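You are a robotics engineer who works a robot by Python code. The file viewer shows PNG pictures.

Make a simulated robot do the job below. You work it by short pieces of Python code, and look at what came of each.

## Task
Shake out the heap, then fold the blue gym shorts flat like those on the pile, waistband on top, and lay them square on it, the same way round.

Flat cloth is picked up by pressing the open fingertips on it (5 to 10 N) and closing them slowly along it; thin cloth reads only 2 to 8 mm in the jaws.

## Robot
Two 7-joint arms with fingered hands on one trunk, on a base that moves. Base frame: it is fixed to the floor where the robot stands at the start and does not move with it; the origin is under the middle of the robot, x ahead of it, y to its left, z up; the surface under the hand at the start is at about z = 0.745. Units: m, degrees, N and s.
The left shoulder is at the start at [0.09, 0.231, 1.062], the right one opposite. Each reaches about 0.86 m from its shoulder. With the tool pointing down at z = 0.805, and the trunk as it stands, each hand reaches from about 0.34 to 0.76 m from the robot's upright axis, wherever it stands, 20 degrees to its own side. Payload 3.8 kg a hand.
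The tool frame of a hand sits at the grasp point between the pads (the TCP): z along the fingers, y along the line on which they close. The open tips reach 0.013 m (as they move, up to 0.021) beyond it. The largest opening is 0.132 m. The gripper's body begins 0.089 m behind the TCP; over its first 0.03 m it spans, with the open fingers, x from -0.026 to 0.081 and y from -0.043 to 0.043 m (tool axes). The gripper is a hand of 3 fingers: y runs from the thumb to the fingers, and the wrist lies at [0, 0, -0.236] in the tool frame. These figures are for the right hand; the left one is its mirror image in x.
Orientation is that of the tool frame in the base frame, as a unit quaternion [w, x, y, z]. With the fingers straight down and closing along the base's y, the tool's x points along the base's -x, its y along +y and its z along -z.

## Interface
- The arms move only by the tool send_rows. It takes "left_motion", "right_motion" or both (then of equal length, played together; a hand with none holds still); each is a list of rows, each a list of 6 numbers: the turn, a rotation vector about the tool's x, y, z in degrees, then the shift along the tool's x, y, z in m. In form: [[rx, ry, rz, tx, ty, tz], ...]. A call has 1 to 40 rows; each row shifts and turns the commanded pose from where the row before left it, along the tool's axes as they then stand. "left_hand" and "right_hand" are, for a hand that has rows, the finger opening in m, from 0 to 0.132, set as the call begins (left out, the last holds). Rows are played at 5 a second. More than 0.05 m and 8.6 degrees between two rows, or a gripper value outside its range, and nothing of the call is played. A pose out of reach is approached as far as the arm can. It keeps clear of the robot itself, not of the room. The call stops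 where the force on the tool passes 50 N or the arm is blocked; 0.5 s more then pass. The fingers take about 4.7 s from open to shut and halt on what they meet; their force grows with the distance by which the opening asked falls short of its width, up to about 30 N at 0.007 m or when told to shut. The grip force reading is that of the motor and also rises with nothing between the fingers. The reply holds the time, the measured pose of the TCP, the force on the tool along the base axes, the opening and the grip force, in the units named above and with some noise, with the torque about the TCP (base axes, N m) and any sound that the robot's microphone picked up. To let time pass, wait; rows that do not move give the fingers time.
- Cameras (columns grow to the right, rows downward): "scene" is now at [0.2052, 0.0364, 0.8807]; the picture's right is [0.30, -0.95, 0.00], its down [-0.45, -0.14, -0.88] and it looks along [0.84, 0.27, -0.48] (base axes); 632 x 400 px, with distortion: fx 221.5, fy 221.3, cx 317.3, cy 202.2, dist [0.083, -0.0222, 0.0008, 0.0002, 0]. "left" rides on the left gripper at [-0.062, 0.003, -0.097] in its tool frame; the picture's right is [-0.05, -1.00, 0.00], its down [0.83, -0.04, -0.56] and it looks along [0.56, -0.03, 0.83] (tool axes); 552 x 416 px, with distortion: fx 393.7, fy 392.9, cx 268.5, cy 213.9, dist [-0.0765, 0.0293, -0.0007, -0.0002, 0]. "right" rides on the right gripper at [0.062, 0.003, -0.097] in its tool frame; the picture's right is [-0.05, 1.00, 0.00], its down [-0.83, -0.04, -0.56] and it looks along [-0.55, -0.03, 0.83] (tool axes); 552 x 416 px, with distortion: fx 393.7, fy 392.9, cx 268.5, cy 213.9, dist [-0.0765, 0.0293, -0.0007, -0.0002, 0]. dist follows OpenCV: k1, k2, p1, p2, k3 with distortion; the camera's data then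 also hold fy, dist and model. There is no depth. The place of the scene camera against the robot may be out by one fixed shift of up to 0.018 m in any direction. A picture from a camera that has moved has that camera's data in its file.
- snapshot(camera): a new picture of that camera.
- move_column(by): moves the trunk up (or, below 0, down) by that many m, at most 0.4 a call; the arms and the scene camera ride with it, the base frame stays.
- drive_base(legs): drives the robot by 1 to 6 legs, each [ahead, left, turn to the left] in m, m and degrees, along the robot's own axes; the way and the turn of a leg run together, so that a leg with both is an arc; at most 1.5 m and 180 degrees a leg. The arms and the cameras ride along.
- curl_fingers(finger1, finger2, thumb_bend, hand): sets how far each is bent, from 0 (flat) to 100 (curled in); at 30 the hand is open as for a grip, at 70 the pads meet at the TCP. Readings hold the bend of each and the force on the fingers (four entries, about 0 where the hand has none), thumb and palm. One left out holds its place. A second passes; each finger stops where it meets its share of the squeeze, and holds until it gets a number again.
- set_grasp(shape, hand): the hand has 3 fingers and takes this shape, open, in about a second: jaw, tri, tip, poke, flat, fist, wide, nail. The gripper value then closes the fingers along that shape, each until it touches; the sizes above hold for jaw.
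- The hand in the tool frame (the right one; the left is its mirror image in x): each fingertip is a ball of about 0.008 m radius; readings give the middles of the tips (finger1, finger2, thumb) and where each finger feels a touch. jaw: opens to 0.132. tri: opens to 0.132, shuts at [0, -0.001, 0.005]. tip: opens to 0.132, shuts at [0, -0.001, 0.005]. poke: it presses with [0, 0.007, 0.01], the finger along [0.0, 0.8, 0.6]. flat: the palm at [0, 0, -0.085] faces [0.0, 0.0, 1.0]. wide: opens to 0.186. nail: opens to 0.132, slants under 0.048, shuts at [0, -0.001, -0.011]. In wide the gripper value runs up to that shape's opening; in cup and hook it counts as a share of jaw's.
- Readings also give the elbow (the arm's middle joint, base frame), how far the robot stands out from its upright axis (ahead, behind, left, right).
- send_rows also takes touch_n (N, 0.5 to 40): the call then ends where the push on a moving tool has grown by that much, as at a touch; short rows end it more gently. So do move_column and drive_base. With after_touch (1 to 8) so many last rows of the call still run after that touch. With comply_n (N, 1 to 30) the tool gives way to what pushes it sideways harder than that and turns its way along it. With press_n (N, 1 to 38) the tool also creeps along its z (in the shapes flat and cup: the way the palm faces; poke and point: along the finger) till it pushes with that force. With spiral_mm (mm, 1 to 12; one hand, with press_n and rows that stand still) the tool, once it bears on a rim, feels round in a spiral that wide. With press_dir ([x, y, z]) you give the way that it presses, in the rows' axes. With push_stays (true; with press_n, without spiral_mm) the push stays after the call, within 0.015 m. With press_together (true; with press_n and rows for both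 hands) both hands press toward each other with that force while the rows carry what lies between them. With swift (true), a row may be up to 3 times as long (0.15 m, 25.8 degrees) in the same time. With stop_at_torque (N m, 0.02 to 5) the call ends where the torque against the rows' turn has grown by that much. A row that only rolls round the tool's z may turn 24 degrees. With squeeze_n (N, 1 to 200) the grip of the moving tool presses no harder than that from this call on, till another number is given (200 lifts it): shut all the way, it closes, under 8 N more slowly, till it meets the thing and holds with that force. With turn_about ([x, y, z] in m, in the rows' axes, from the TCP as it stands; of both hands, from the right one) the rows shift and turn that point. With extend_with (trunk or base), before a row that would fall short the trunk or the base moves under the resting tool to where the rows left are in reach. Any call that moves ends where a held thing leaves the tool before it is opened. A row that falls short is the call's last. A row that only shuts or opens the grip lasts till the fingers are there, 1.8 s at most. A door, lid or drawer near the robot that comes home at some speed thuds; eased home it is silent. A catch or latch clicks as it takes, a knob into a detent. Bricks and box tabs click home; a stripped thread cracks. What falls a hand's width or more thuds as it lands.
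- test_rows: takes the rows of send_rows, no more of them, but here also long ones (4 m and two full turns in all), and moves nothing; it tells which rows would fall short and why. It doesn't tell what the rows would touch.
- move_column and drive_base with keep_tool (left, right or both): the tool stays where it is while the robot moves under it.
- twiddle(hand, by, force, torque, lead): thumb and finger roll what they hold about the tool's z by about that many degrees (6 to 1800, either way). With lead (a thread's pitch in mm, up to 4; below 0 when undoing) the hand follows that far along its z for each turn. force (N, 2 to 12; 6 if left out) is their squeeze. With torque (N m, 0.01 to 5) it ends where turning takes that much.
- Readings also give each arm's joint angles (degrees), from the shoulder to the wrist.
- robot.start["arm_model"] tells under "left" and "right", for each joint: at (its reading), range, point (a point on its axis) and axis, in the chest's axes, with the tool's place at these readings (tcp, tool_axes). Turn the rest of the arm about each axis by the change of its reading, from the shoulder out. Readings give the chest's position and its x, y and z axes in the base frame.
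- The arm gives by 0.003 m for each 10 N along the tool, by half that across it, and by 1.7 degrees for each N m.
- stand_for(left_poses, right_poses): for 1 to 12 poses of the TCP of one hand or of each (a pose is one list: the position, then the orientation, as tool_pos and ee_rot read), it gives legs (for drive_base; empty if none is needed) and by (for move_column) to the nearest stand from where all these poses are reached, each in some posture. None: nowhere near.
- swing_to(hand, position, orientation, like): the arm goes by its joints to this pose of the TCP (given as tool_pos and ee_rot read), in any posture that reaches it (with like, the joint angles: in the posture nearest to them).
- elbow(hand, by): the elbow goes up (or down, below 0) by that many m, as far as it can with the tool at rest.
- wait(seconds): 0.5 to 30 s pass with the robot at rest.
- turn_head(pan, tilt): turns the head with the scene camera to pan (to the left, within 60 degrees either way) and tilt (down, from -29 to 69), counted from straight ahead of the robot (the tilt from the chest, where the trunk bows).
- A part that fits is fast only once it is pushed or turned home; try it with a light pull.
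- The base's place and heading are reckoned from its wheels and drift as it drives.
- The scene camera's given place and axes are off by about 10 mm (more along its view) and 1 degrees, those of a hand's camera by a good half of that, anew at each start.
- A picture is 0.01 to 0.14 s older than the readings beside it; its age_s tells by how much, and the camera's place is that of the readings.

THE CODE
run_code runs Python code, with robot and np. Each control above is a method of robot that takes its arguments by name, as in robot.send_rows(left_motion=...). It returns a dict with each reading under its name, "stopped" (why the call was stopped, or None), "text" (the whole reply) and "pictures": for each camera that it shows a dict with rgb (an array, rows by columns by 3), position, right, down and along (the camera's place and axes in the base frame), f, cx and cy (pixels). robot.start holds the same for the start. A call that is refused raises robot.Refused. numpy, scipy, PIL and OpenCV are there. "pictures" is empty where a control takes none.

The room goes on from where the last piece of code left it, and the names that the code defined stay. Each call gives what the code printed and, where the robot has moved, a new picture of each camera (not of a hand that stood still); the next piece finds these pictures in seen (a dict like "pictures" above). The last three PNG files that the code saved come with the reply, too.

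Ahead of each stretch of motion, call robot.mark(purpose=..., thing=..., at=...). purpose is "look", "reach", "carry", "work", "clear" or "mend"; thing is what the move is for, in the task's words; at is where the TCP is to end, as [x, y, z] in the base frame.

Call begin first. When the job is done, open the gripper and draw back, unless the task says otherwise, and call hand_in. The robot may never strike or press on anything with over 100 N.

Request:
begin()

```text
The code runs in /workdir/runs/start0.
time_s: 0.0
left_tool_pos: [0.3755, 0.3398, 1.0464]
left_ee_rot: [-0.003, 0.002, 1.0, 0.001]
left_contact_force: [0.0, 0.0, 0.0]
left_ft_torque: [0.0, 0.0, 0.0]
left_opening: 0.1318
left_gripper_force: 0.0
left_shape: jaw
left_bend: [30.0, 30.0, 30.0]
left_finger forces: [0.0, 0.0, 0.0, 0.0, 0.0, 0.1]
left_fingertips: [[-0.0119, 0.0738, 0.0051], [0.0121, 0.0743, 0.0048], [0.0002, -0.075, 0.0042]]
left_joint angles: [160.4, 104.4, -96.8, 116.4, -58.9, 109.7, -42.6]
left_elbow: [0.172, 0.5249, 1.17]
right_tool_pos: [0.3741, -0.0117, 1.0536]
right_ee_rot: [0.001, 0.004, 1.0, -0.003]
right_contact_force: [0.0, 0.0, 0.0]
right_ft_torque: [0.0, 0.0, 0.0]
right_opening: 0.1318
right_gripper_force: 0.1
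right_shape: jaw
right_bend: [30.0, 30.0, 30.0]
right_finger forces: [0.0, 0.0, 0.1, 0.0, 0.0, 0.0]
right_fingertips: [[0.0123, 0.0734, 0.0054], [-0.0123, 0.0734, 0.005], [0.0002, -0.0752, 0.0041]]
right_joint angles: [149.6, 50.5, -75.0, 104.7, 125.6, -97.0, 0.9]
right_elbow: [0.3521, -0.3041, 1.238]
trunk travel left (down, up): [-0.343, 0.138]
robot x, y, heading: [0.0029, 0.0004, 0.1]
stands out: [0.46, 0.28, 0.6, 0.36]
chest position: [0.0478, 0.0001, 1.0425]
chest axes: [[0.8695, 0.0, -0.4939], [0.0, 1.0, 0.0], [0.4939, 0.0, 0.8695]]
head pan, tilt: [17.6, 28.4]
at 0 s; pictures: scene, right, left
```

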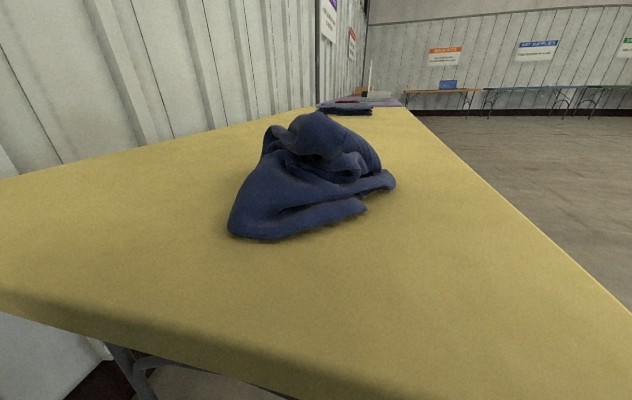

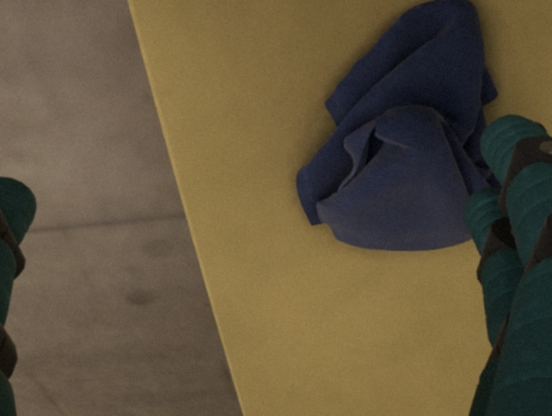

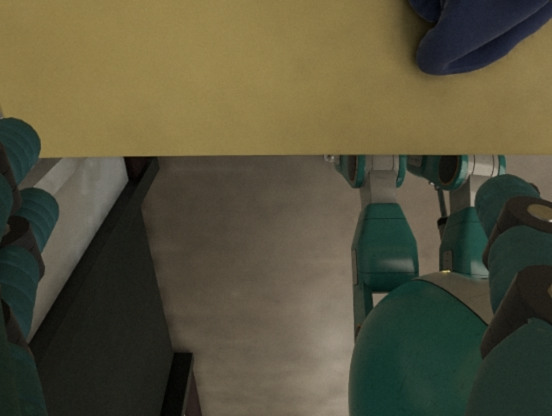

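```python
import numpy as np, cv2, json
from PIL import Image
s=robot.start
print(s.keys())
for k,v in s['pictures'].items():
    print(k,{a:(b if a!='rgb' else b.shape) for a,b in v.items()})
print(json.dumps(s['arm_model'],default=str)[:4000])
print([m for m in dir(robot) if not m.startswith('_')])
im=s['pictures']['scene']['rgb']
Image.fromarray(im).resize((1580,1000),Image.LANCZOS).save('a.png')
Image.fromarray(im[80:135,295:420]).resize((1250,550),Image.LANCZOS).save('b.png')
```

```text
dict_keys(['stopped', 'text', 'time_s', 'left_tool_pos', 'left_ee_rot', 'left_contact_force', 'left_ft_torque', 'left_opening', 'left_gripper_force', 'left_shape', 'left_bend', 'left_finger forces', 'left_fingertips', 'left_joint angles', 'left_elbow', 'right_tool_pos', 'right_ee_rot', 'right_contact_force', 'right_ft_torque', 'right_opening', 'right_gripper_force', 'right_shape', 'right_bend', 'right_finger forces', 'right_fingertips', 'right_joint angles', 'right_elbow', 'trunk travel left (down, up)', 'robot x, y, heading', 'stands out', 'chest position', 'chest axes', 'head pan, tilt', 'pictures', 'arm_model'])
scene {'position': array([0.2052, 0.0364, 0.8807]), 'right': array([ 0.3027, -0.9531,  0.    ]), 'down': array([-0.4528, -0.1438, -0.88  ]), 'along': array([ 0.8387,  0.2664, -0.4751]), 'f': 221.5, 'cx': 317.3, 'cy': 202.2, 'fy': 221.3, 'dist': array([ 0.083 , -0.0222,  0.0008,  0.0002,  0.    ]), 'model': 'radial', 'age_s': 0.047, 'rgb': (400, 632, 3)}
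right {'position': array([ 0.3116, -0.0075,  1.1511]), 'right': array([ 0.0588,  0.9983, -0.0049]), 'down': array([ 0.8297, -0.0461,  0.5564]), 'along': array([ 0.5551, -0.0368, -0.831 ]), 'f': 393.7, 'cx': 268.5, 'cy': 213.9, 'fy': 392.9, 'dist': array([-0.0765,  0.0293, -0.0007, -0.0002,  0.    ]), 'model': 'radial', 'age_s': 0.03, 'rgb': (416, 552, 3)}
left {'position': array([0.4387, 0.3426, 1.1439]), 'right': array([ 0.0495, -0.9987, -0.0029]), 'down': array([-0.8269, -0.0426,  0.5607]), 'along': array([-0.5601, -0.0254, -0.828 ]), 'f': 393.7, 'cx': 268.5, 'cy': 213.9, 'fy': 392.9, 'dist': array([-0.0765,  0.0293, -0.0007, -0.0002,  0.    ]), 'model': 'radial', 'age_s': 0.047, 'rgb': (416, 552, 3)}
{"left": {"at": [160.41, 104.44, -96.76, 116.39, -58.94, 109.69, -42.6], "range": [[-66.0, 170.0], [-23.0, 147.0], [-147.0, 147.0], [2.0, 144.0], [-164.0, 164.0], [-115.0, 115.0], [-172.0, 172.0]], "point": [[0.02, 0.1739, 0.0], [0.0268, 0.2312, 0.0378], [0.0284, 0.3222, 0.0706], [0.0451, 0.5254, 0.1718], [0.0885, 0.48, 0.2492], [0.1675, 0.3391, 0.3713], [0.1944, 0.3392, 0.3233]], "axis": [[0.0, -0.9553, -0.2955], [-0.9421, -0.0991, 0.3203], [-0.0161, -0.9409, -0.3383], [0.8962, 0.1365, -0.4222], [-0.3901, 0.6959, -0.6029], [0.6436, 0.6744, 0.362], [-0.4886, -0.0021, 0.8725]], "slides": [false, false, false, false, false, false, false], "tcp": [0.283, 0.3396, 0.165], "tool_axes": [[-0.8725, 0.0034, -0.4886], [0.0019, 1.0, 0.0035], [0.4886, 0.0021, -0.8725]]}, "right": {"at": [149.63, 50.48, -74.96, 104.71, 125.63, -96.99, 0.93], "range": [[-66.0, 170.0], [-23.0, 147.0], [-147.0, 147.0], [2.0, 144.0], [-164.0, 164.0], [-115.0, 115.0], [-172.0, 172.0]], "point": [[0.02, -0.1739, 0.0], [0.0303, -0.2317, 0.0363], [0.0712, -0.2618, 0.1186], [0.1679, -0.3041, 0.3203], [0.1741,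 -0.2113, 0.3563], [0.161, -0.0103, 0.3759], [0.1883, -0.0106, 0.3282]], "axis": [[0.0, -0.9553, 0.2955], [0.8628, -0.1494, -0.483], [0.4226, -0.3113, 0.8512], [-0.9052, -0.0993, 0.4131], [-0.0647, 0.9932, 0.0969], [0.8687, 0.0083, 0.4953], [0.4953, -0.0054, -0.8687]], "slides": [false, false, false, false, false, false, false], "tcp": [0.2781, -0.0116, 0.1706], "tool_axes": [[-0.8686, 0.008, -0.4954], [0.0097, 1.0, -0.0007], [0.4953, -0.0054, -0.8687]]}}
['Refused', 'start']
at 0 s; pictures: a.png, b.png
```

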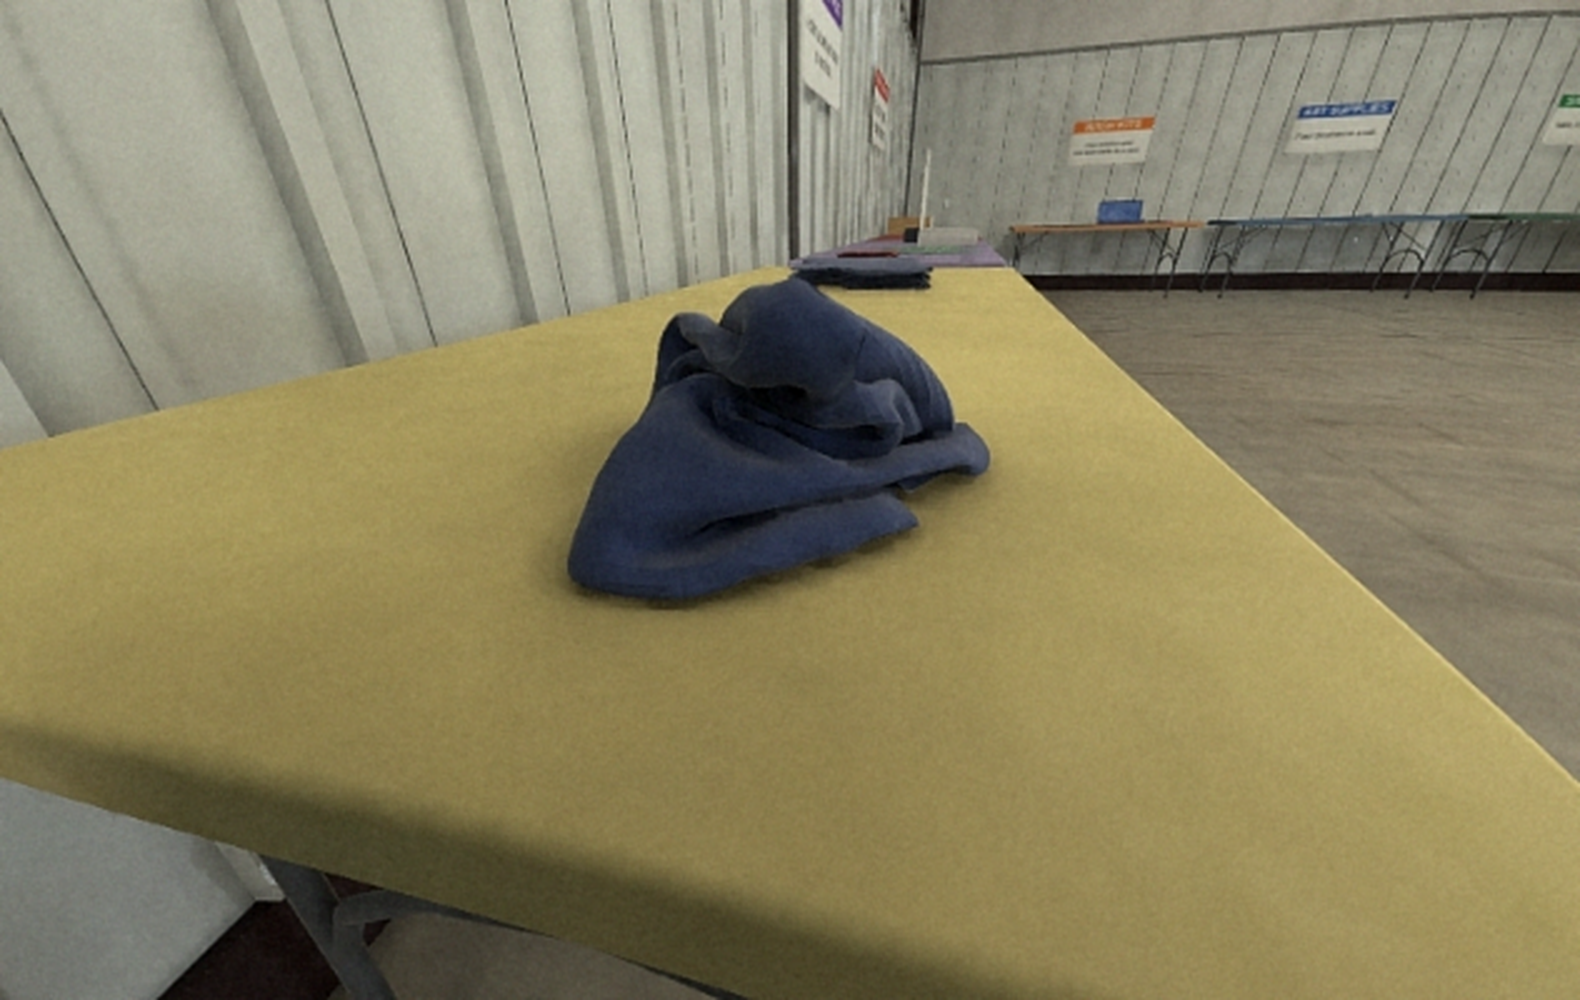

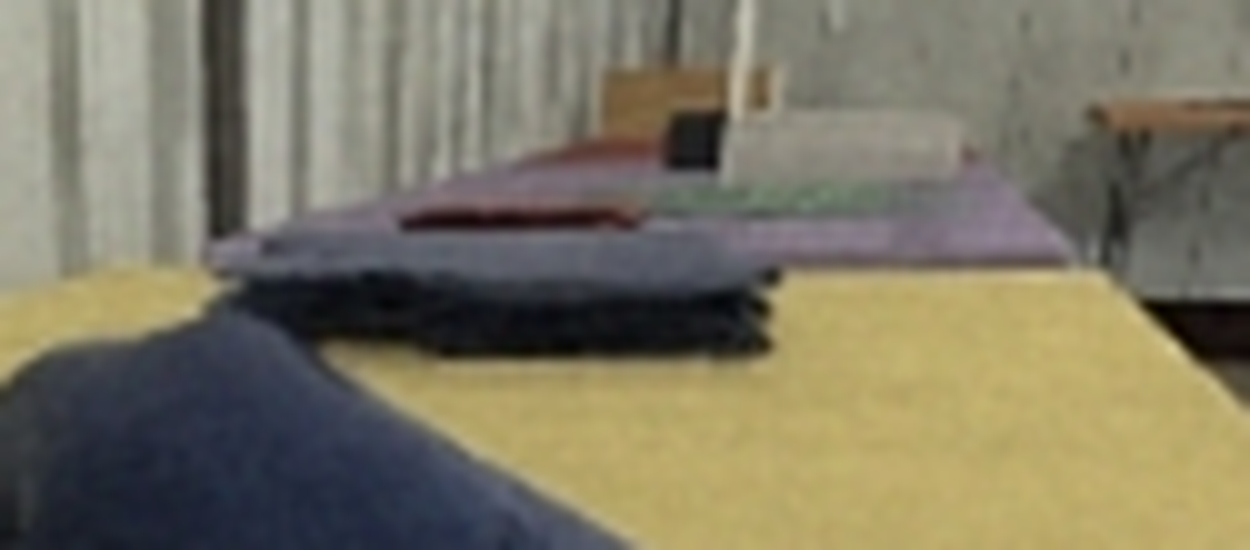

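```python
from scipy.spatial.transform import Rotation as Rot
from PIL import ImageDraw
TZ=0.745
def Kof(c): return np.array([[c['f'],0,c['cx']],[0,c.get('fy',c['f']),c['cy']],[0,0,1.]])
def Rc(c):
    M=np.array([c['right'],c['down'],c['along']],float); u,_,vt=np.linalg.svd(M); return u@vt
def ray(c,uv):
    p=cv2.undistortPointsIter(np.array(uv,float).reshape(-1,1,2),Kof(c),np.array(c['dist'],float),None,None,(3,100,1e-9)).reshape(-1,2)
    d=np.c_[p,np.ones(len(p))]@Rc(c); return d/np.linalg.norm(d,axis=1,keepdims=True)
def onz(c,uv,z=TZ):
    d=ray(c,uv); o=np.array(c['position']); t=(z-o[2])/d[:,2]; return o+d*t[:,None]
def proj(c,P):
    P=np.array(P,float).reshape(-1,3); q=(P-c['position'])@Rc(c).T
    x=q[:,0]/q[:,2]; y=q[:,1]/q[:,2]; r2=x*x+y*y; k1,k2,p1,p2,k3=c['dist']
    g=1+k1*r2+k2*r2*r2+k3*r2**3
    xd=x*g+2*p1*x*y+p2*(r2+2*x*x); yd=y*g+p1*(r2+2*y*y)+2*p2*x*y
    uv=np.c_[c['f']*xd+c['cx'],c.get('fy',c['f'])*yd+c['cy']]
    uv[(q[:,2]<=0.01)|(r2>3.2)]=-1000
    return uv
def tri(cs,uvs):
    A=np.zeros((3,3));b=np.zeros(3);L=[]
    for c,uv in zip(cs,uvs):
        d=ray(c,uv)[0];M=np.eye(3)-np.outer(d,d);A+=M;b+=M@c['position'];L.append((M,c['position']))
    p=np.linalg.solve(A,b);return p,[round(float(np.linalg.norm(M@(p-o))),4) for M,o in L]
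def ortho(c,x0,x1,y0,y1,z=TZ,res=0.001,grid=0.1,gam=1.0):
    xs=np.arange(x1,x0,-res);ys=np.arange(y1,y0,-res)
    X,Y=np.meshgrid(xs,ys,indexing='ij')
    uv=proj(c,np.c_[X.ravel(),Y.ravel(),np.full(X.size,z)]).astype(np.float32)
    im=cv2.remap(c['rgb'],uv[:,0].reshape(X.shape),uv[:,1].reshape(X.shape),cv2.INTER_CUBIC)
    if gam!=1: im=(255*(im/255.)**gam).astype(np.uint8)
    im=np.ascontiguousarray(im)
    if grid:
        ov=im.copy()
        for x in np.arange(np.ceil(x0/grid)*grid,x1,grid):
            r=int(round((x1-x)/res));cv2.line(ov,(0,r),(im.shape[1],r),(255,255,255),1)
        for y in np.arange(np.ceil(y0/grid)*grid,y1,grid):
            r=int(round((y1-y)/res));cv2.line(ov,(r,0),(r,im.shape[0]),(255,255,255),1)
        im=cv2.addWeighted(im,0.75,ov,0.25,0)
        for x in np.arange(np.ceil(x0/grid)*grid,x1,grid):
            r=int(round((x1-x)/res));cv2.putText(im,'%.2f'%x,(2,r-2),0,0.4,(255,60,60),1)
        for y in np.arange(np.ceil(y0/grid)*grid,y1,grid):
            r=int(round((y1-y)/res));cv2.putText(im,'%.2f'%y,(r+2,12),0,0.4,(255,60,60),1)
    return im
def sv(im,n,k=1,gam=1.0):
    if gam!=1: im=(255*(im/255.)**gam).astype(np.uint8)
    I=Image.fromarray(np.ascontiguousarray(im))
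    if k!=1: I=I.resize((int(I.width*k),int(I.height*k)),Image.BICUBIC)
    I.save(n)
P0=robot.start['pictures']
c=P0['scene']
print('near edge',onz(c,[[0,288],[100,316],[250,357],[380,392]]))
print('right edge',onz(c,[[631,314],[500,196],[406,108]]))
print('left edge',onz(c,[[0,180],[150,145],[303,107]]))
print('pile',onz(c,[[372,115],[335,115],[320,113]]))
print('R edge',onz(P0['right'],[[129,0],[190,225],[244,415]]))
print('L edge',onz(P0['left'],[[50,157],[300,155],[540,154]]))
sv(np.hstack([ortho(P0[k],0.1,1.8,-0.4,0.9,res=0.0025) for k in ['scene','right','left']]),'a.png')
```

```text
near edge [[0.25222176 0.29085979 0.745     ]
 [0.2566651  0.19868752 0.745     ]
 [0.26186234 0.09342612 0.745     ]
 [0.26785513 0.02415955 0.745     ]]
right edge [[ 0.36213973 -0.12469508  0.745     ]
 [ 0.53322902 -0.10890364  0.745     ]
 [ 1.62943042 -0.02132581  0.745     ]]
left edge [[0.37092309 0.5725062  0.745     ]
 [0.59288338 0.56321234 0.745     ]
 [1.55677556 0.55499574 0.745     ]]
pile [[1.31005911 0.12833584 0.745     ]
 [1.27060237 0.28985175 0.745     ]
 [1.32010389 0.37676298 0.745     ]]
R edge [[ 0.33638508 -0.14088435  0.745     ]
 [ 0.59436311 -0.12607887  0.745     ]
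 [ 1.05205016 -0.10087871  0.745     ]]
L edge [[0.23430018 0.58294394 0.745     ]
 [0.24985895 0.29929425 0.745     ]
 [0.26716484 0.02515857 0.745     ]]
at 0 s; pictures: a.png
```

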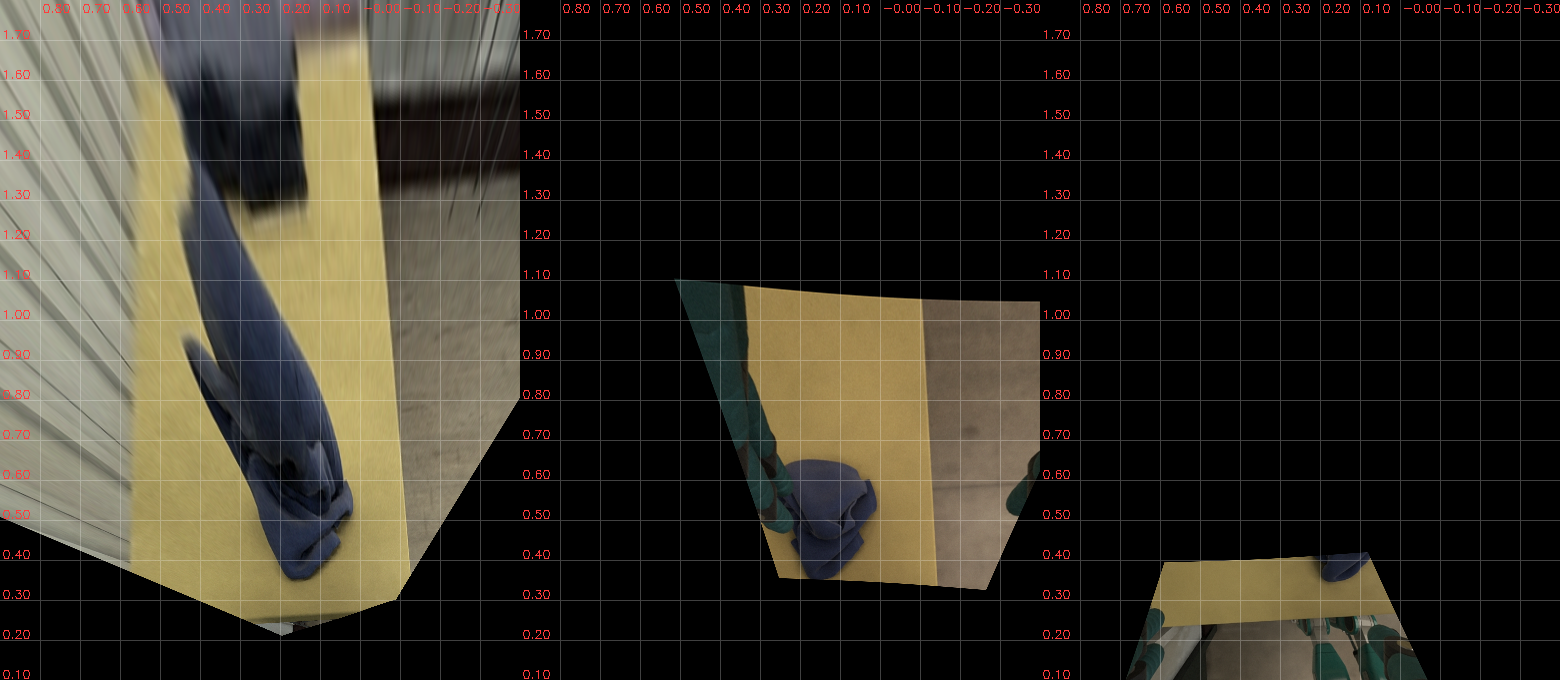

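```python
def snap(cam,n=4):
    ims=[]
    for i in range(n):
        r=robot.snapshot(camera=cam); c=dict(r['pictures'][cam]); ims.append(c['rgb'].astype(np.float32))
    c['rgb']=np.clip(np.mean(ims,0)+0.5,0,255).astype(np.uint8); c['f32']=np.mean(ims,0)
    global last; last=r
    return c
def crop(c,u0,v0,u1,v1,k=4,gam=0.6,name='a.png',ticks=20):
    im=c.get('f32',c['rgb']).astype(np.float32)[v0:v1,u0:u1]
    im=cv2.resize(im,None,fx=k,fy=k,interpolation=cv2.INTER_CUBIC)
    im=np.ascontiguousarray((255*np.clip(im/255.,0,1)**gam).astype(np.uint8))
    if ticks:
        for u in range((u0//ticks+1)*ticks,u1,ticks):
            x=int((u-u0+0.5)*k);cv2.line(im,(x,0),(x,6),(255,0,0),1);cv2.putText(im,str(u),(x-12,18),0,0.4,(255,0,0),1)
        for v in range((v0//ticks+1)*ticks,v1,ticks):
            y=int((v-v0+0.5)*k);cv2.line(im,(0,y),(6,y),(255,0,0),1);cv2.putText(im,str(v),(8,y+4),0,0.4,(255,0,0),1)
    if name: Image.fromarray(im).save(name)
    return im
S0=snap('scene',6);R0=snap('right',6)
crop(S0,215,95,410,250,6,0.55,'a.png');crop(R0,280,0,520,265,4,0.55,'b.png')
print(last['time_s'])
```

```text
Traceback (most recent call last):
  File "code3", line 22, in <module>
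    print(last['time_s'])
          ~~~~^^^^^^^^^^
KeyError: 'time_s'
at 0 s; pictures: a.png, b.png
```

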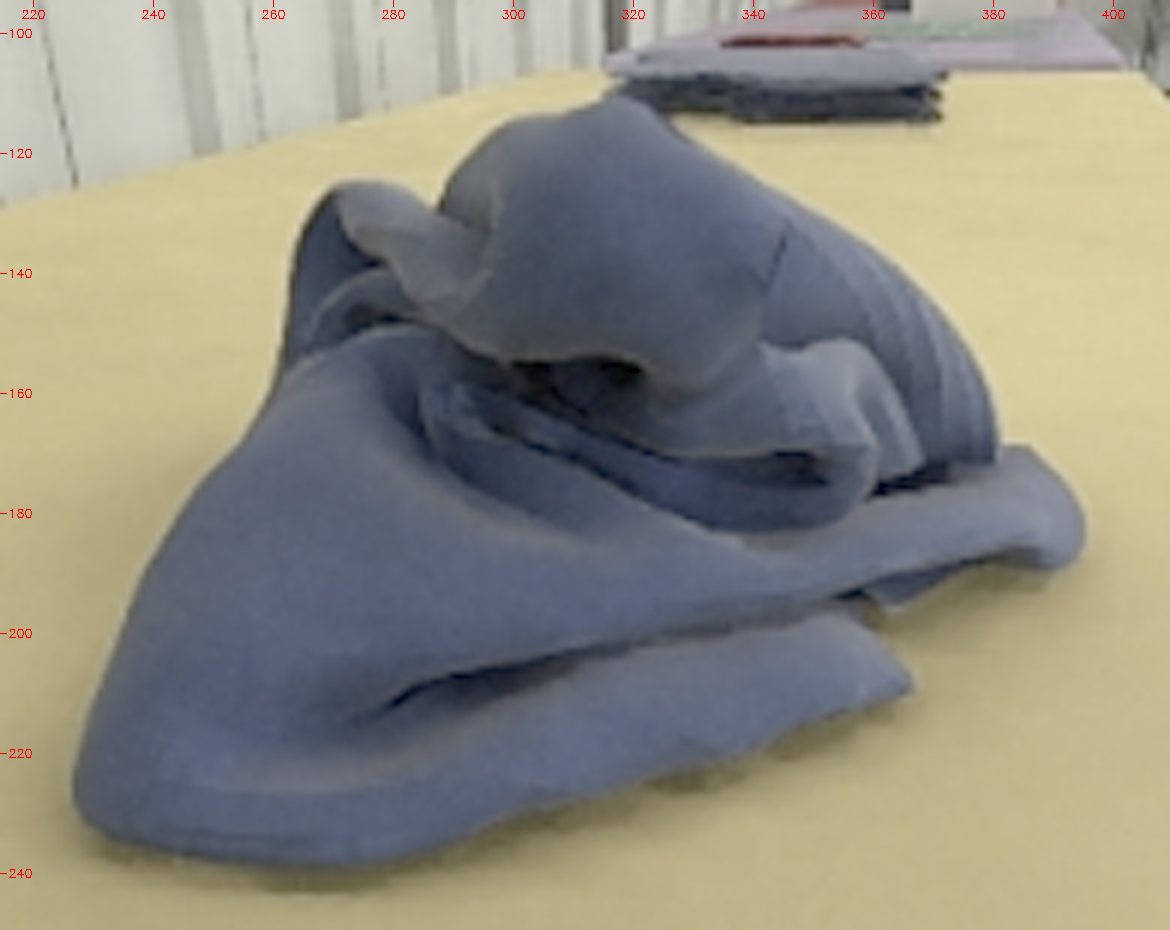

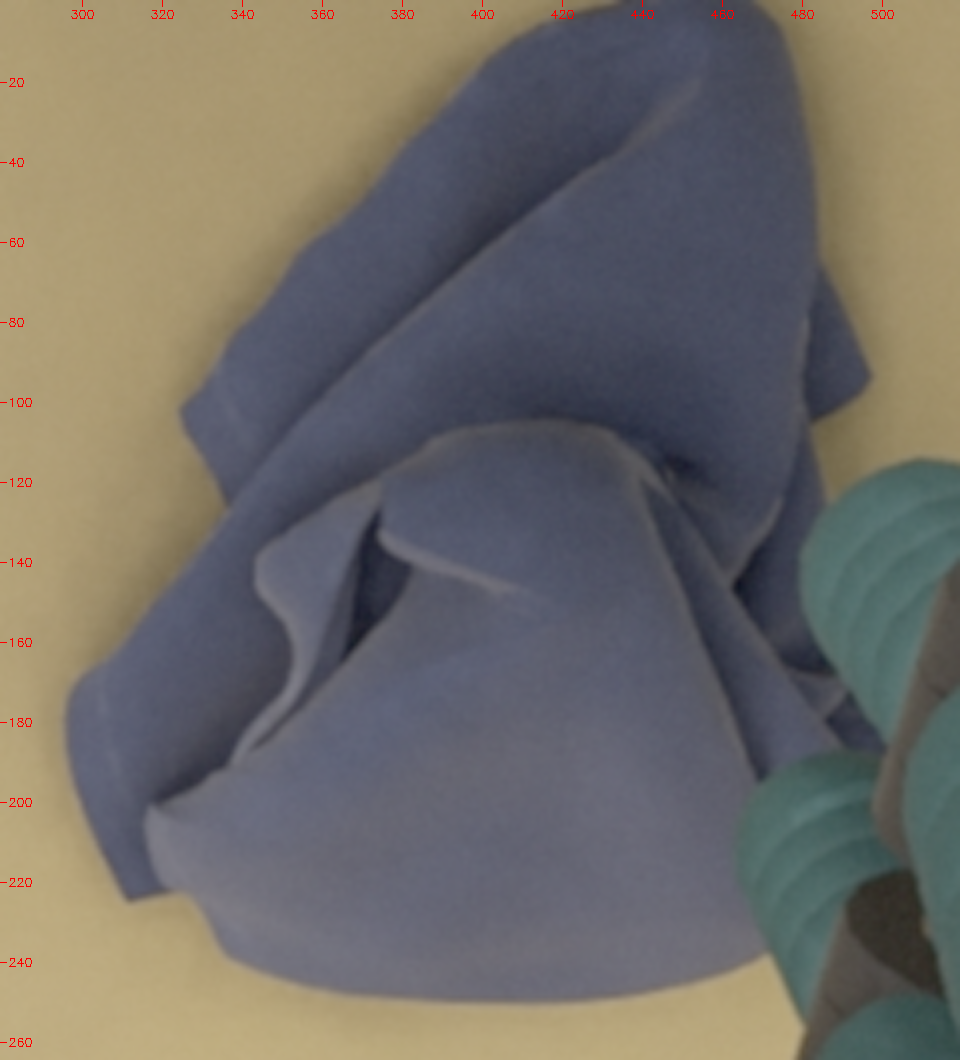

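```python
ST=dict(robot.start)
def upd(r,pr=True):
    for k,v in r.items():
        if k not in('pictures',): ST[k]=v
    if pr: brief(r)
    return r
def brief(r):
    print('t',r.get('time_s'),'stopped:',r.get('stopped'))
    for h in('left','right'):
        if h+'_tool_pos' in r:
            print(' ',h,np.round(r[h+'_tool_pos'],4),'q',r[h+'_ee_rot'],'F',r[h+'_contact_force'],'open',r[h+'_opening'],'gf',r[h+'_gripper_force'],'J',r.get(h+'_joint angles'))
robot.mark(purpose='look',thing='the pile and the way to it',at=[0.374,-0.012,1.19])
r=upd(robot.move_column(by=0.135));print(r['text'])
S1=snap('scene',4)
r=upd(robot.turn_head(pan=-55,tilt=35),False)
sv(S1['rgb'],'a.png',2)
print({k:v for k,v in S1.items() if k not in('rgb','f32')})
```

```text
t 2.2 stopped: None
  left [0.3779 0.3393 1.1788] q [-0.004, 0.002, 1.0, 0.0] F [0.0, 0.5, 0.0] open 0.1318 gf 0.0 J [92.6, 87.6, -50.2, 104.6, -67.0, 113.3, -44.6]
  right [ 0.3755 -0.0119  1.1861] q [-0.002, 0.004, 1.0, -0.003] F [0.0, -0.2, 0.3] open 0.1318 gf 0.1 J [109.9, 37.0, -53.8, 93.2, 109.2, -111.9, -3.0]
time_s: 2.2
left_tool_pos: [0.3779, 0.3393, 1.1788]
left_ee_rot: [-0.004, 0.002, 1.0, 0.0]
left_contact_force: [0.0, 0.5, 0.0]
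left_ft_torque: [-0.07, 0.01, -0.01]
left_opening: 0.1318
left_gripper_force: 0.0
left_shape: jaw
left_bend: [30.0, 30.0, 30.0]
left_finger forces: [0.0, 0.1, 0.0, 0.0, 0.0, 0.0]
left_fingertips: [[-0.0119, 0.0738, 0.0051], [0.0121, 0.0743, 0.0048], [0.0002, -0.075, 0.0042]]
left_joint angles: [92.6, 87.6, -50.2, 104.6, -67.0, 113.3, -44.6]
left_elbow: [0.1699, 0.5119, 1.2889]
right_tool_pos: [0.3755, -0.0119, 1.1861]
right_ee_rot: [-0.002, 0.004, 1.0, -0.003]
right_contact_force: [0.0, -0.2, 0.3]
right_ft_torque: [0.04, 0.0, -0.01]
right_opening: 0.1318
right_gripper_force: 0.1
right_shape: jaw
right_bend: [30.0, 30.0, 30.0]
right_finger forces: [0.0, 0.1, 0.1, 0.0, 0.0, 0.1]
right_fingertips: [[0.0123, 0.0734, 0.0054], [-0.0123, 0.0734, 0.005], [0.0002, -0.0752, 0.0041]]
right_joint angles: [109.9, 37.0, -53.8, 93.2, 109.2, -111.9, -3.0]
right_elbow: [0.331, -0.2821, 1.3049]
trunk travel left (down, up): [-0.478, 0.003]
robot x, y, heading: [0.003, 0.0004, 0.1]
stands out: [0.47, 0.28, 0.58, 0.35]
chest position: [-0.0142, 0.0002, 1.1815]
chest axes: [[0.9907, -0.0001, -0.1358], [0.0001, 1.0, -0.0001], [0.1358, 0.0001, 0.9907]]
head pan, tilt: [17.6, 28.4]
{'position': array([0.2239, 0.0364, 1.0514]), 'right': array([ 3.027e-01, -9.531e-01, -3.000e-04]), 'down': array([-0.4538, -0.1439, -0.8794]), 'along': array([ 0.8381,  0.2663, -0.476 ]), 'f': 221.5, 'cx': 317.3, 'cy': 202.2, 'fy': 221.3, 'dist': array([ 0.083 , -0.0222,  0.0008,  0.0002,  0.    ]), 'model': 'radial', 'age_s': 0.044}
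at 4 s; pictures: scene, right, left, a.png
```

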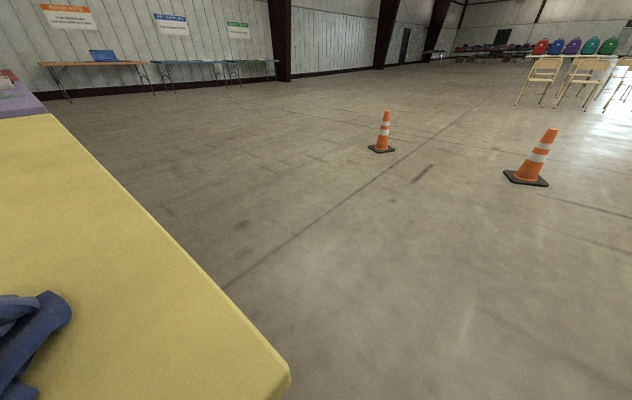

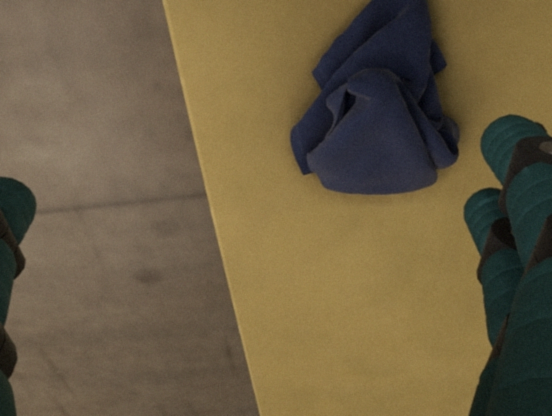

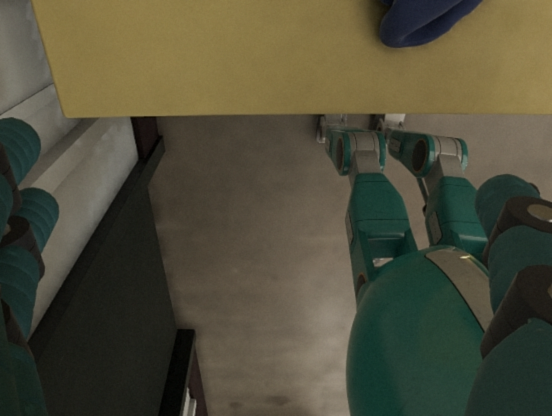

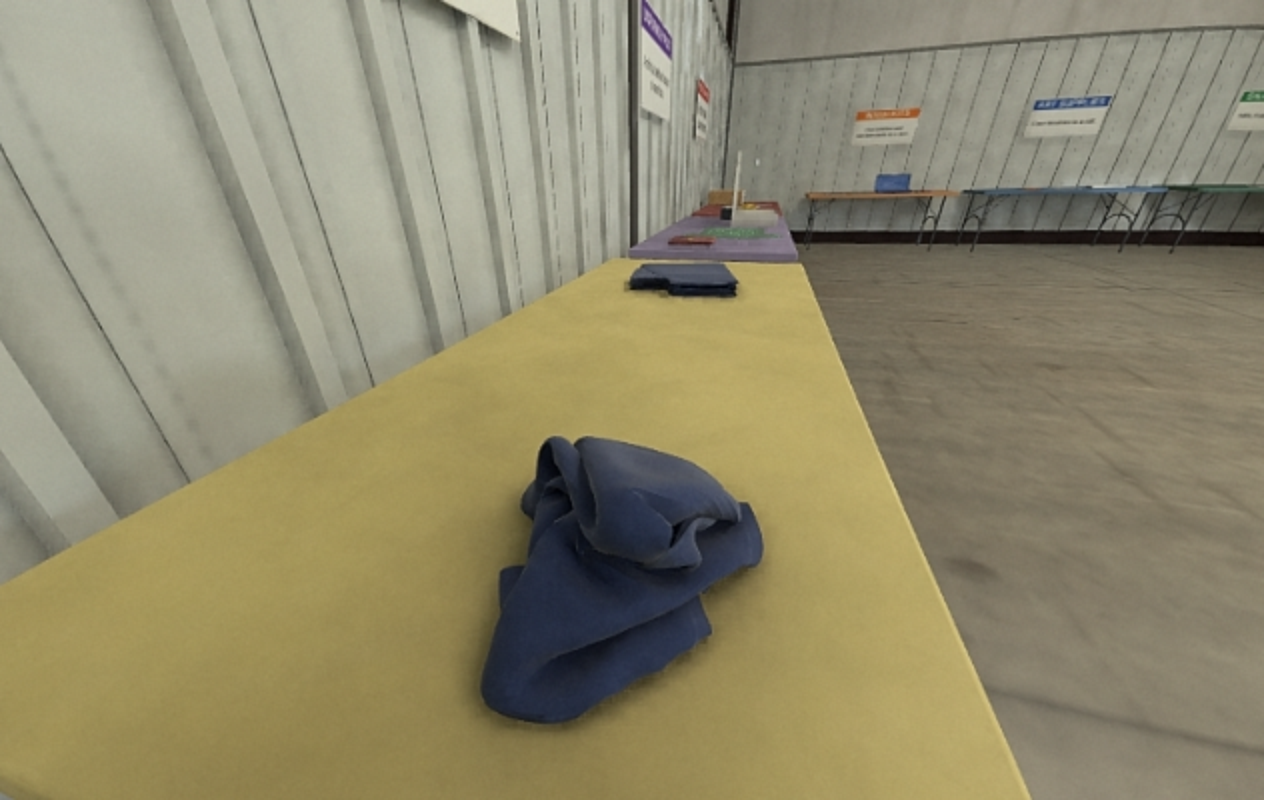

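```python
S2=snap('scene',4);R1=snap('right',6);L1=snap('left',2)
print('cones',onz(S2,[[381,151],[526,182]],0))
print('corner',onz(S2,[[289,366],[50,114],[170,236]]))
print('S1 right edge',onz(S1,[[513,399],[450,247],[401,132]]))
print('S1 left',onz(S1,[[0,292],[150,214],[307,129]]))
print('pile',onz(S1,[[368,148],[333,148],[314,145]]),onz(S1,[[362,133],[320,133]],0.78))
print('L1',onz(L1,[[67,117],[540,113],[35,0]]))
print('R1',onz(R1,[[164,0],[210,205],[260,415]]))
crop(S1,300,120,385,160,14,0.6,'a.png');crop(R1,280,0,470,205,5,0.55,'b.png');crop(S1,230,205,395,370,6,0.55,'c.png')
```

```text
cones [[ 1.42190531 -2.44993119  0.        ]
 [ 0.1145616  -2.66123657  0.        ]]
corner [[ 0.2833602  -0.13543759  0.745     ]
 [ 1.8588631  -0.03427589  0.745     ]
 [ 0.59959455 -0.11530238  0.745     ]]
S1 right edge [[ 0.40503825 -0.12569309  0.745     ]
 [ 0.66070065 -0.11322235  0.745     ]
 [ 1.88078972 -0.02821094  0.745     ]]
S1 left [[0.32484181 0.59917447 0.745     ]
 [0.57382392 0.59709292 0.745     ]
 [1.81430347 0.62071809 0.745     ]]
pile [[1.41109945 0.13561479 0.745     ]
 [1.35975259 0.3105927  0.745     ]
 [1.38950225 0.42577189 0.745     ]] [[1.60722067 0.19686999 0.78      ]
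 [1.53777191 0.4368091  0.78      ]]
L1 [[ 0.23047791  0.62255566  0.745     ]
 [ 0.27288308 -0.05421177  0.745     ]
 [ 0.38134053  0.62940494  0.745     ]]
R1 [[ 0.34768493 -0.14151972  0.745     ]
 [ 0.64991873 -0.12594041  0.745     ]
 [ 1.29932031 -0.09098645  0.745     ]]
at 4 s; pictures: a.png, b.png, c.png
```

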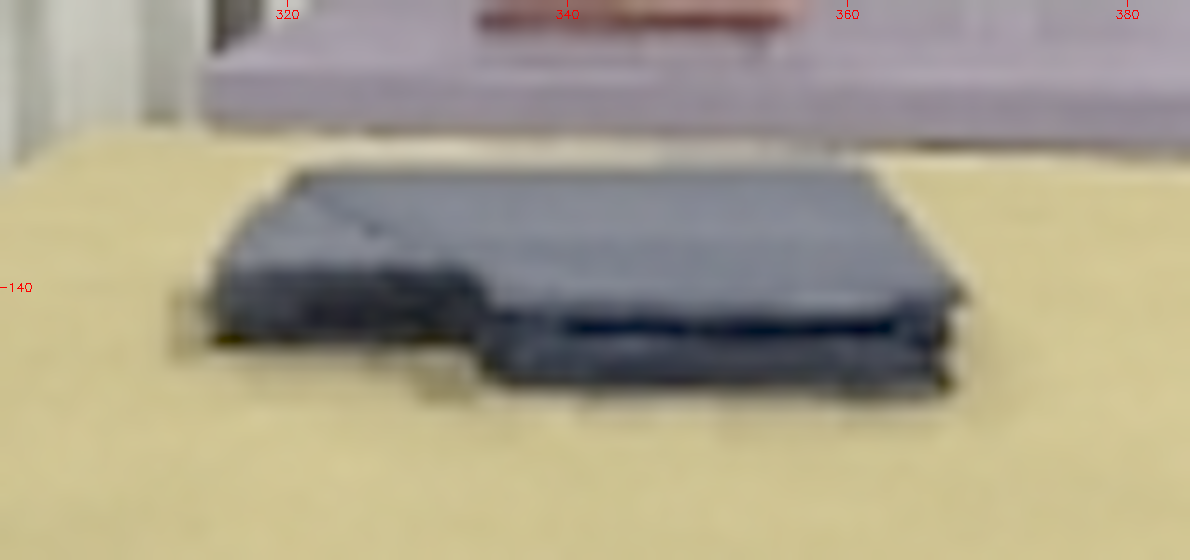

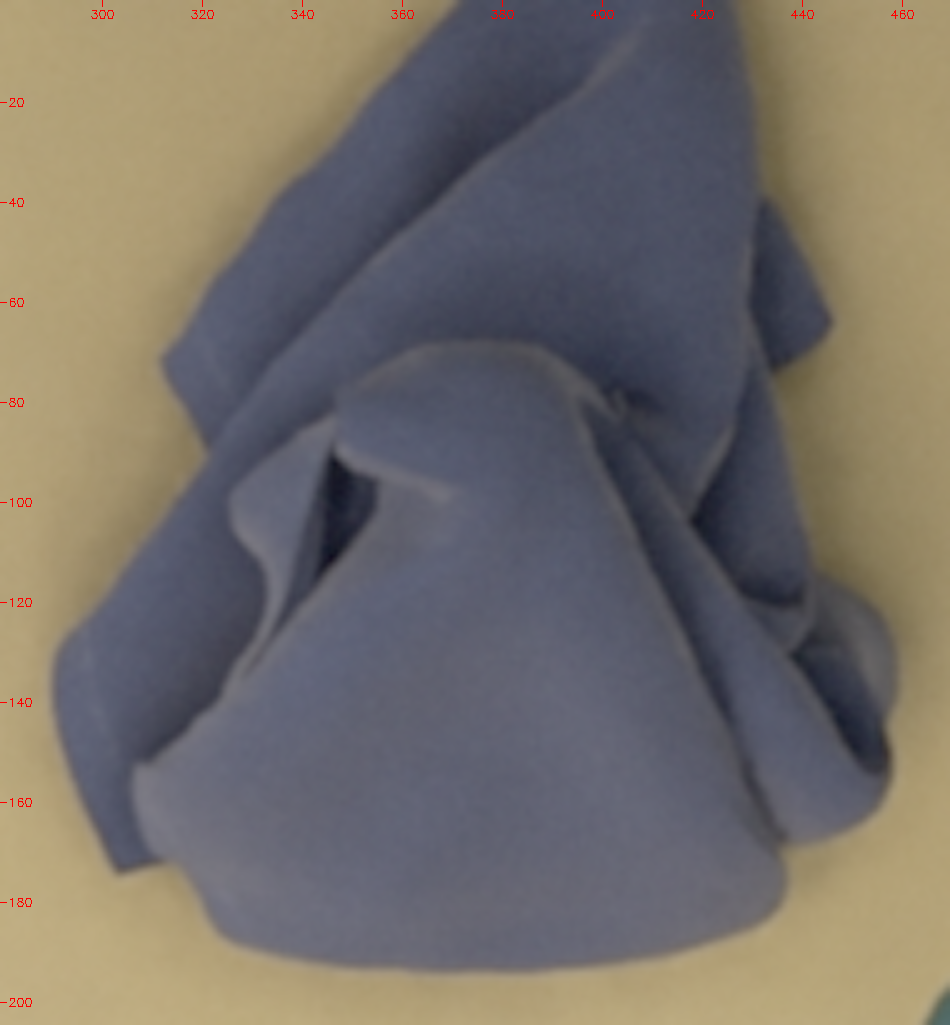

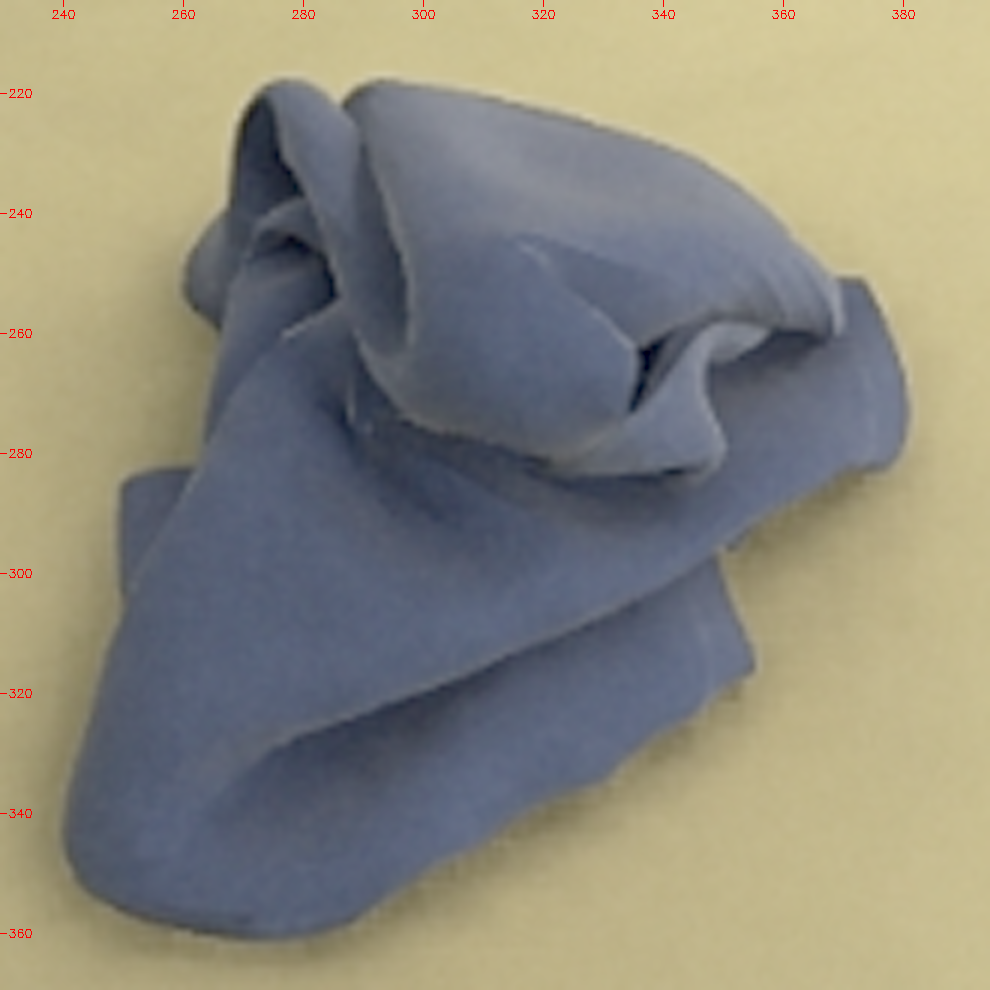

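```python
robot.mark(purpose='reach',thing='the heap (blue gym shorts)',at=[0.78,-0.04,1.18])
r=upd(robot.drive_base(legs=[[-0.04,-0.18,0],[0,-0.68,93.2],[0.17,-0.37,0]]));print(r['text'])
r=upd(robot.turn_head(pan=0,tilt=35),False)
```

```text
t 15.7 stopped: None
  left [ 0.4003 -0.0452  1.1815] q [0.002, 0.728, -0.685, 0.001] F [0.0, 0.2, 0.0] open 0.1318 gf 0.0 J [92.9, 87.7, -50.2, 104.7, -66.9, 113.5, -44.5]
  right [ 0.7508 -0.0242  1.1886] q [-0.003, 0.726, -0.687, 0.001] F [0.1, 0.0, -0.1] open 0.1318 gf 0.1 J [110.2, 37.0, -53.8, 93.2, 109.3, -111.9, -2.9]
time_s: 15.7
left_tool_pos: [0.4003, -0.0452, 1.1815]
left_ee_rot: [0.002, 0.728, -0.685, 0.001]
left_contact_force: [0.0, 0.2, 0.0]
left_ft_torque: [-0.03, 0.01, 0.0]
left_opening: 0.1318
left_gripper_force: 0.0
left_shape: jaw
left_bend: [30.0, 30.0, 30.0]
left_finger forces: [0.1, 0.1, 0.0, 0.1, 0.0, 0.0]
left_fingertips: [[-0.0119, 0.0738, 0.0051], [0.0121, 0.0743, 0.0048], [0.0002, -0.075, 0.0042]]
left_joint angles: [92.9, 87.7, -50.2, 104.7, -66.9, 113.5, -44.5]
left_elbow: [0.242, -0.2621, 1.29]
right_tool_pos: [0.7508, -0.0242, 1.1886]
right_ee_rot: [-0.003, 0.726, -0.687, 0.001]
right_contact_force: [0.1, 0.0, -0.1]
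right_ft_torque: [-0.01, 0.01, 0.0]
right_opening: 0.1318
right_gripper_force: 0.1
right_shape: jaw
right_bend: [30.0, 30.0, 30.0]
right_finger forces: [0.0, 0.1, 0.0, 0.1, 0.0, 0.0]
right_fingertips: [[0.0123, 0.0734, 0.0054], [-0.0123, 0.0734, 0.005], [0.0002, -0.0752, 0.0041]]
right_joint angles: [110.2, 37.0, -53.8, 93.2, 109.3, -111.9, -2.9]
right_elbow: [1.023, -0.051, 1.3068]
trunk travel left (down, up): [-0.479, 0.003]
robot x, y, heading: [0.7655, -0.4003, 93.7]
stands out: [0.46, 0.28, 0.58, 0.35]
chest position: [0.7643, -0.4133, 1.1816]
chest axes: [[-0.0637, 0.9889, -0.1341], [-0.9979, -0.0643, -0.0004], [-0.009, 0.1338, 0.991]]
head pan, tilt: [-45.8, 35.0]
cut short: leg 2
at 17 s; pictures: scene, right, left
```

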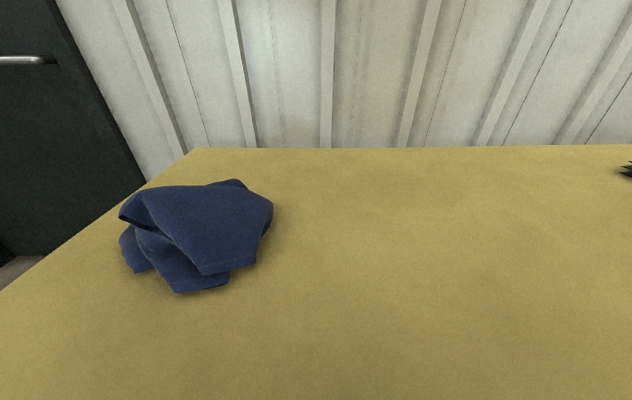

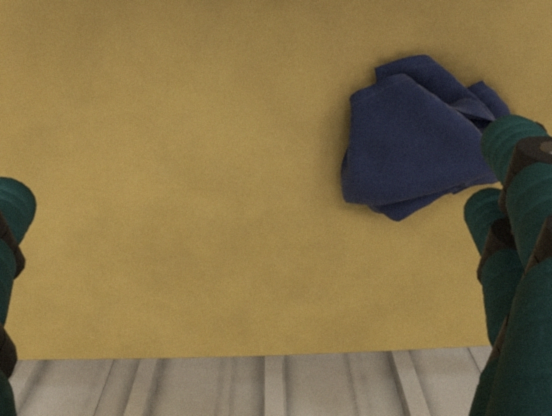

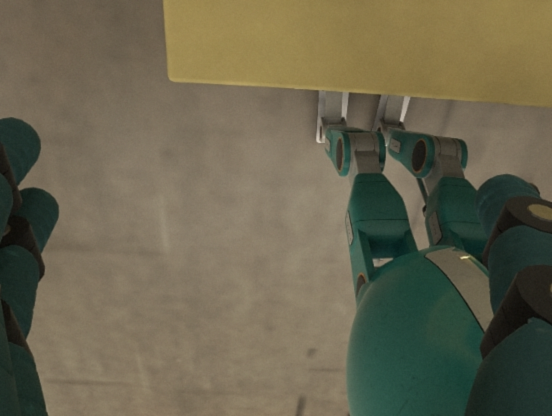

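```python
S3=snap('scene',8);R3=snap('right',8);L3=snap('left',2)
print('L near edge',onz(L3,[[169,81],[350,93],[545,106],[163,0]]))
print('R far edge',onz(R3,[[20,360],[250,355],[480,348]]))
print('S far edge',onz(S3,[[194,149],[400,147],[620,145],[0,291]]))
crop(S3,110,168,285,302,7,0.55,'a.png');crop(R3,330,45,520,230,6,0.55,'b.png')
```

```text
L near edge [[ 0.27613256 -0.1401563   0.745     ]
 [ 0.52163988 -0.12829578  0.745     ]
 [ 0.80288317 -0.10984741  0.745     ]
 [ 0.27014559 -0.04137472  0.745     ]]
R far edge [[1.32761057 0.69244105 0.745     ]
 [0.79061893 0.65442407 0.745     ]
 [0.27961335 0.63319004 0.745     ]]
S far edge [[ 2.85856751e-01  5.29945245e-01  7.45000000e-01]
 [ 9.89817196e-01  5.98701294e-01  7.45000000e-01]
 [ 1.68881005e+00  6.34256242e-01  7.45000000e-01]
 [ 2.93177690e-01 -1.27421439e-03  7.45000000e-01]]
at 17 s; pictures: a.png, b.png
```

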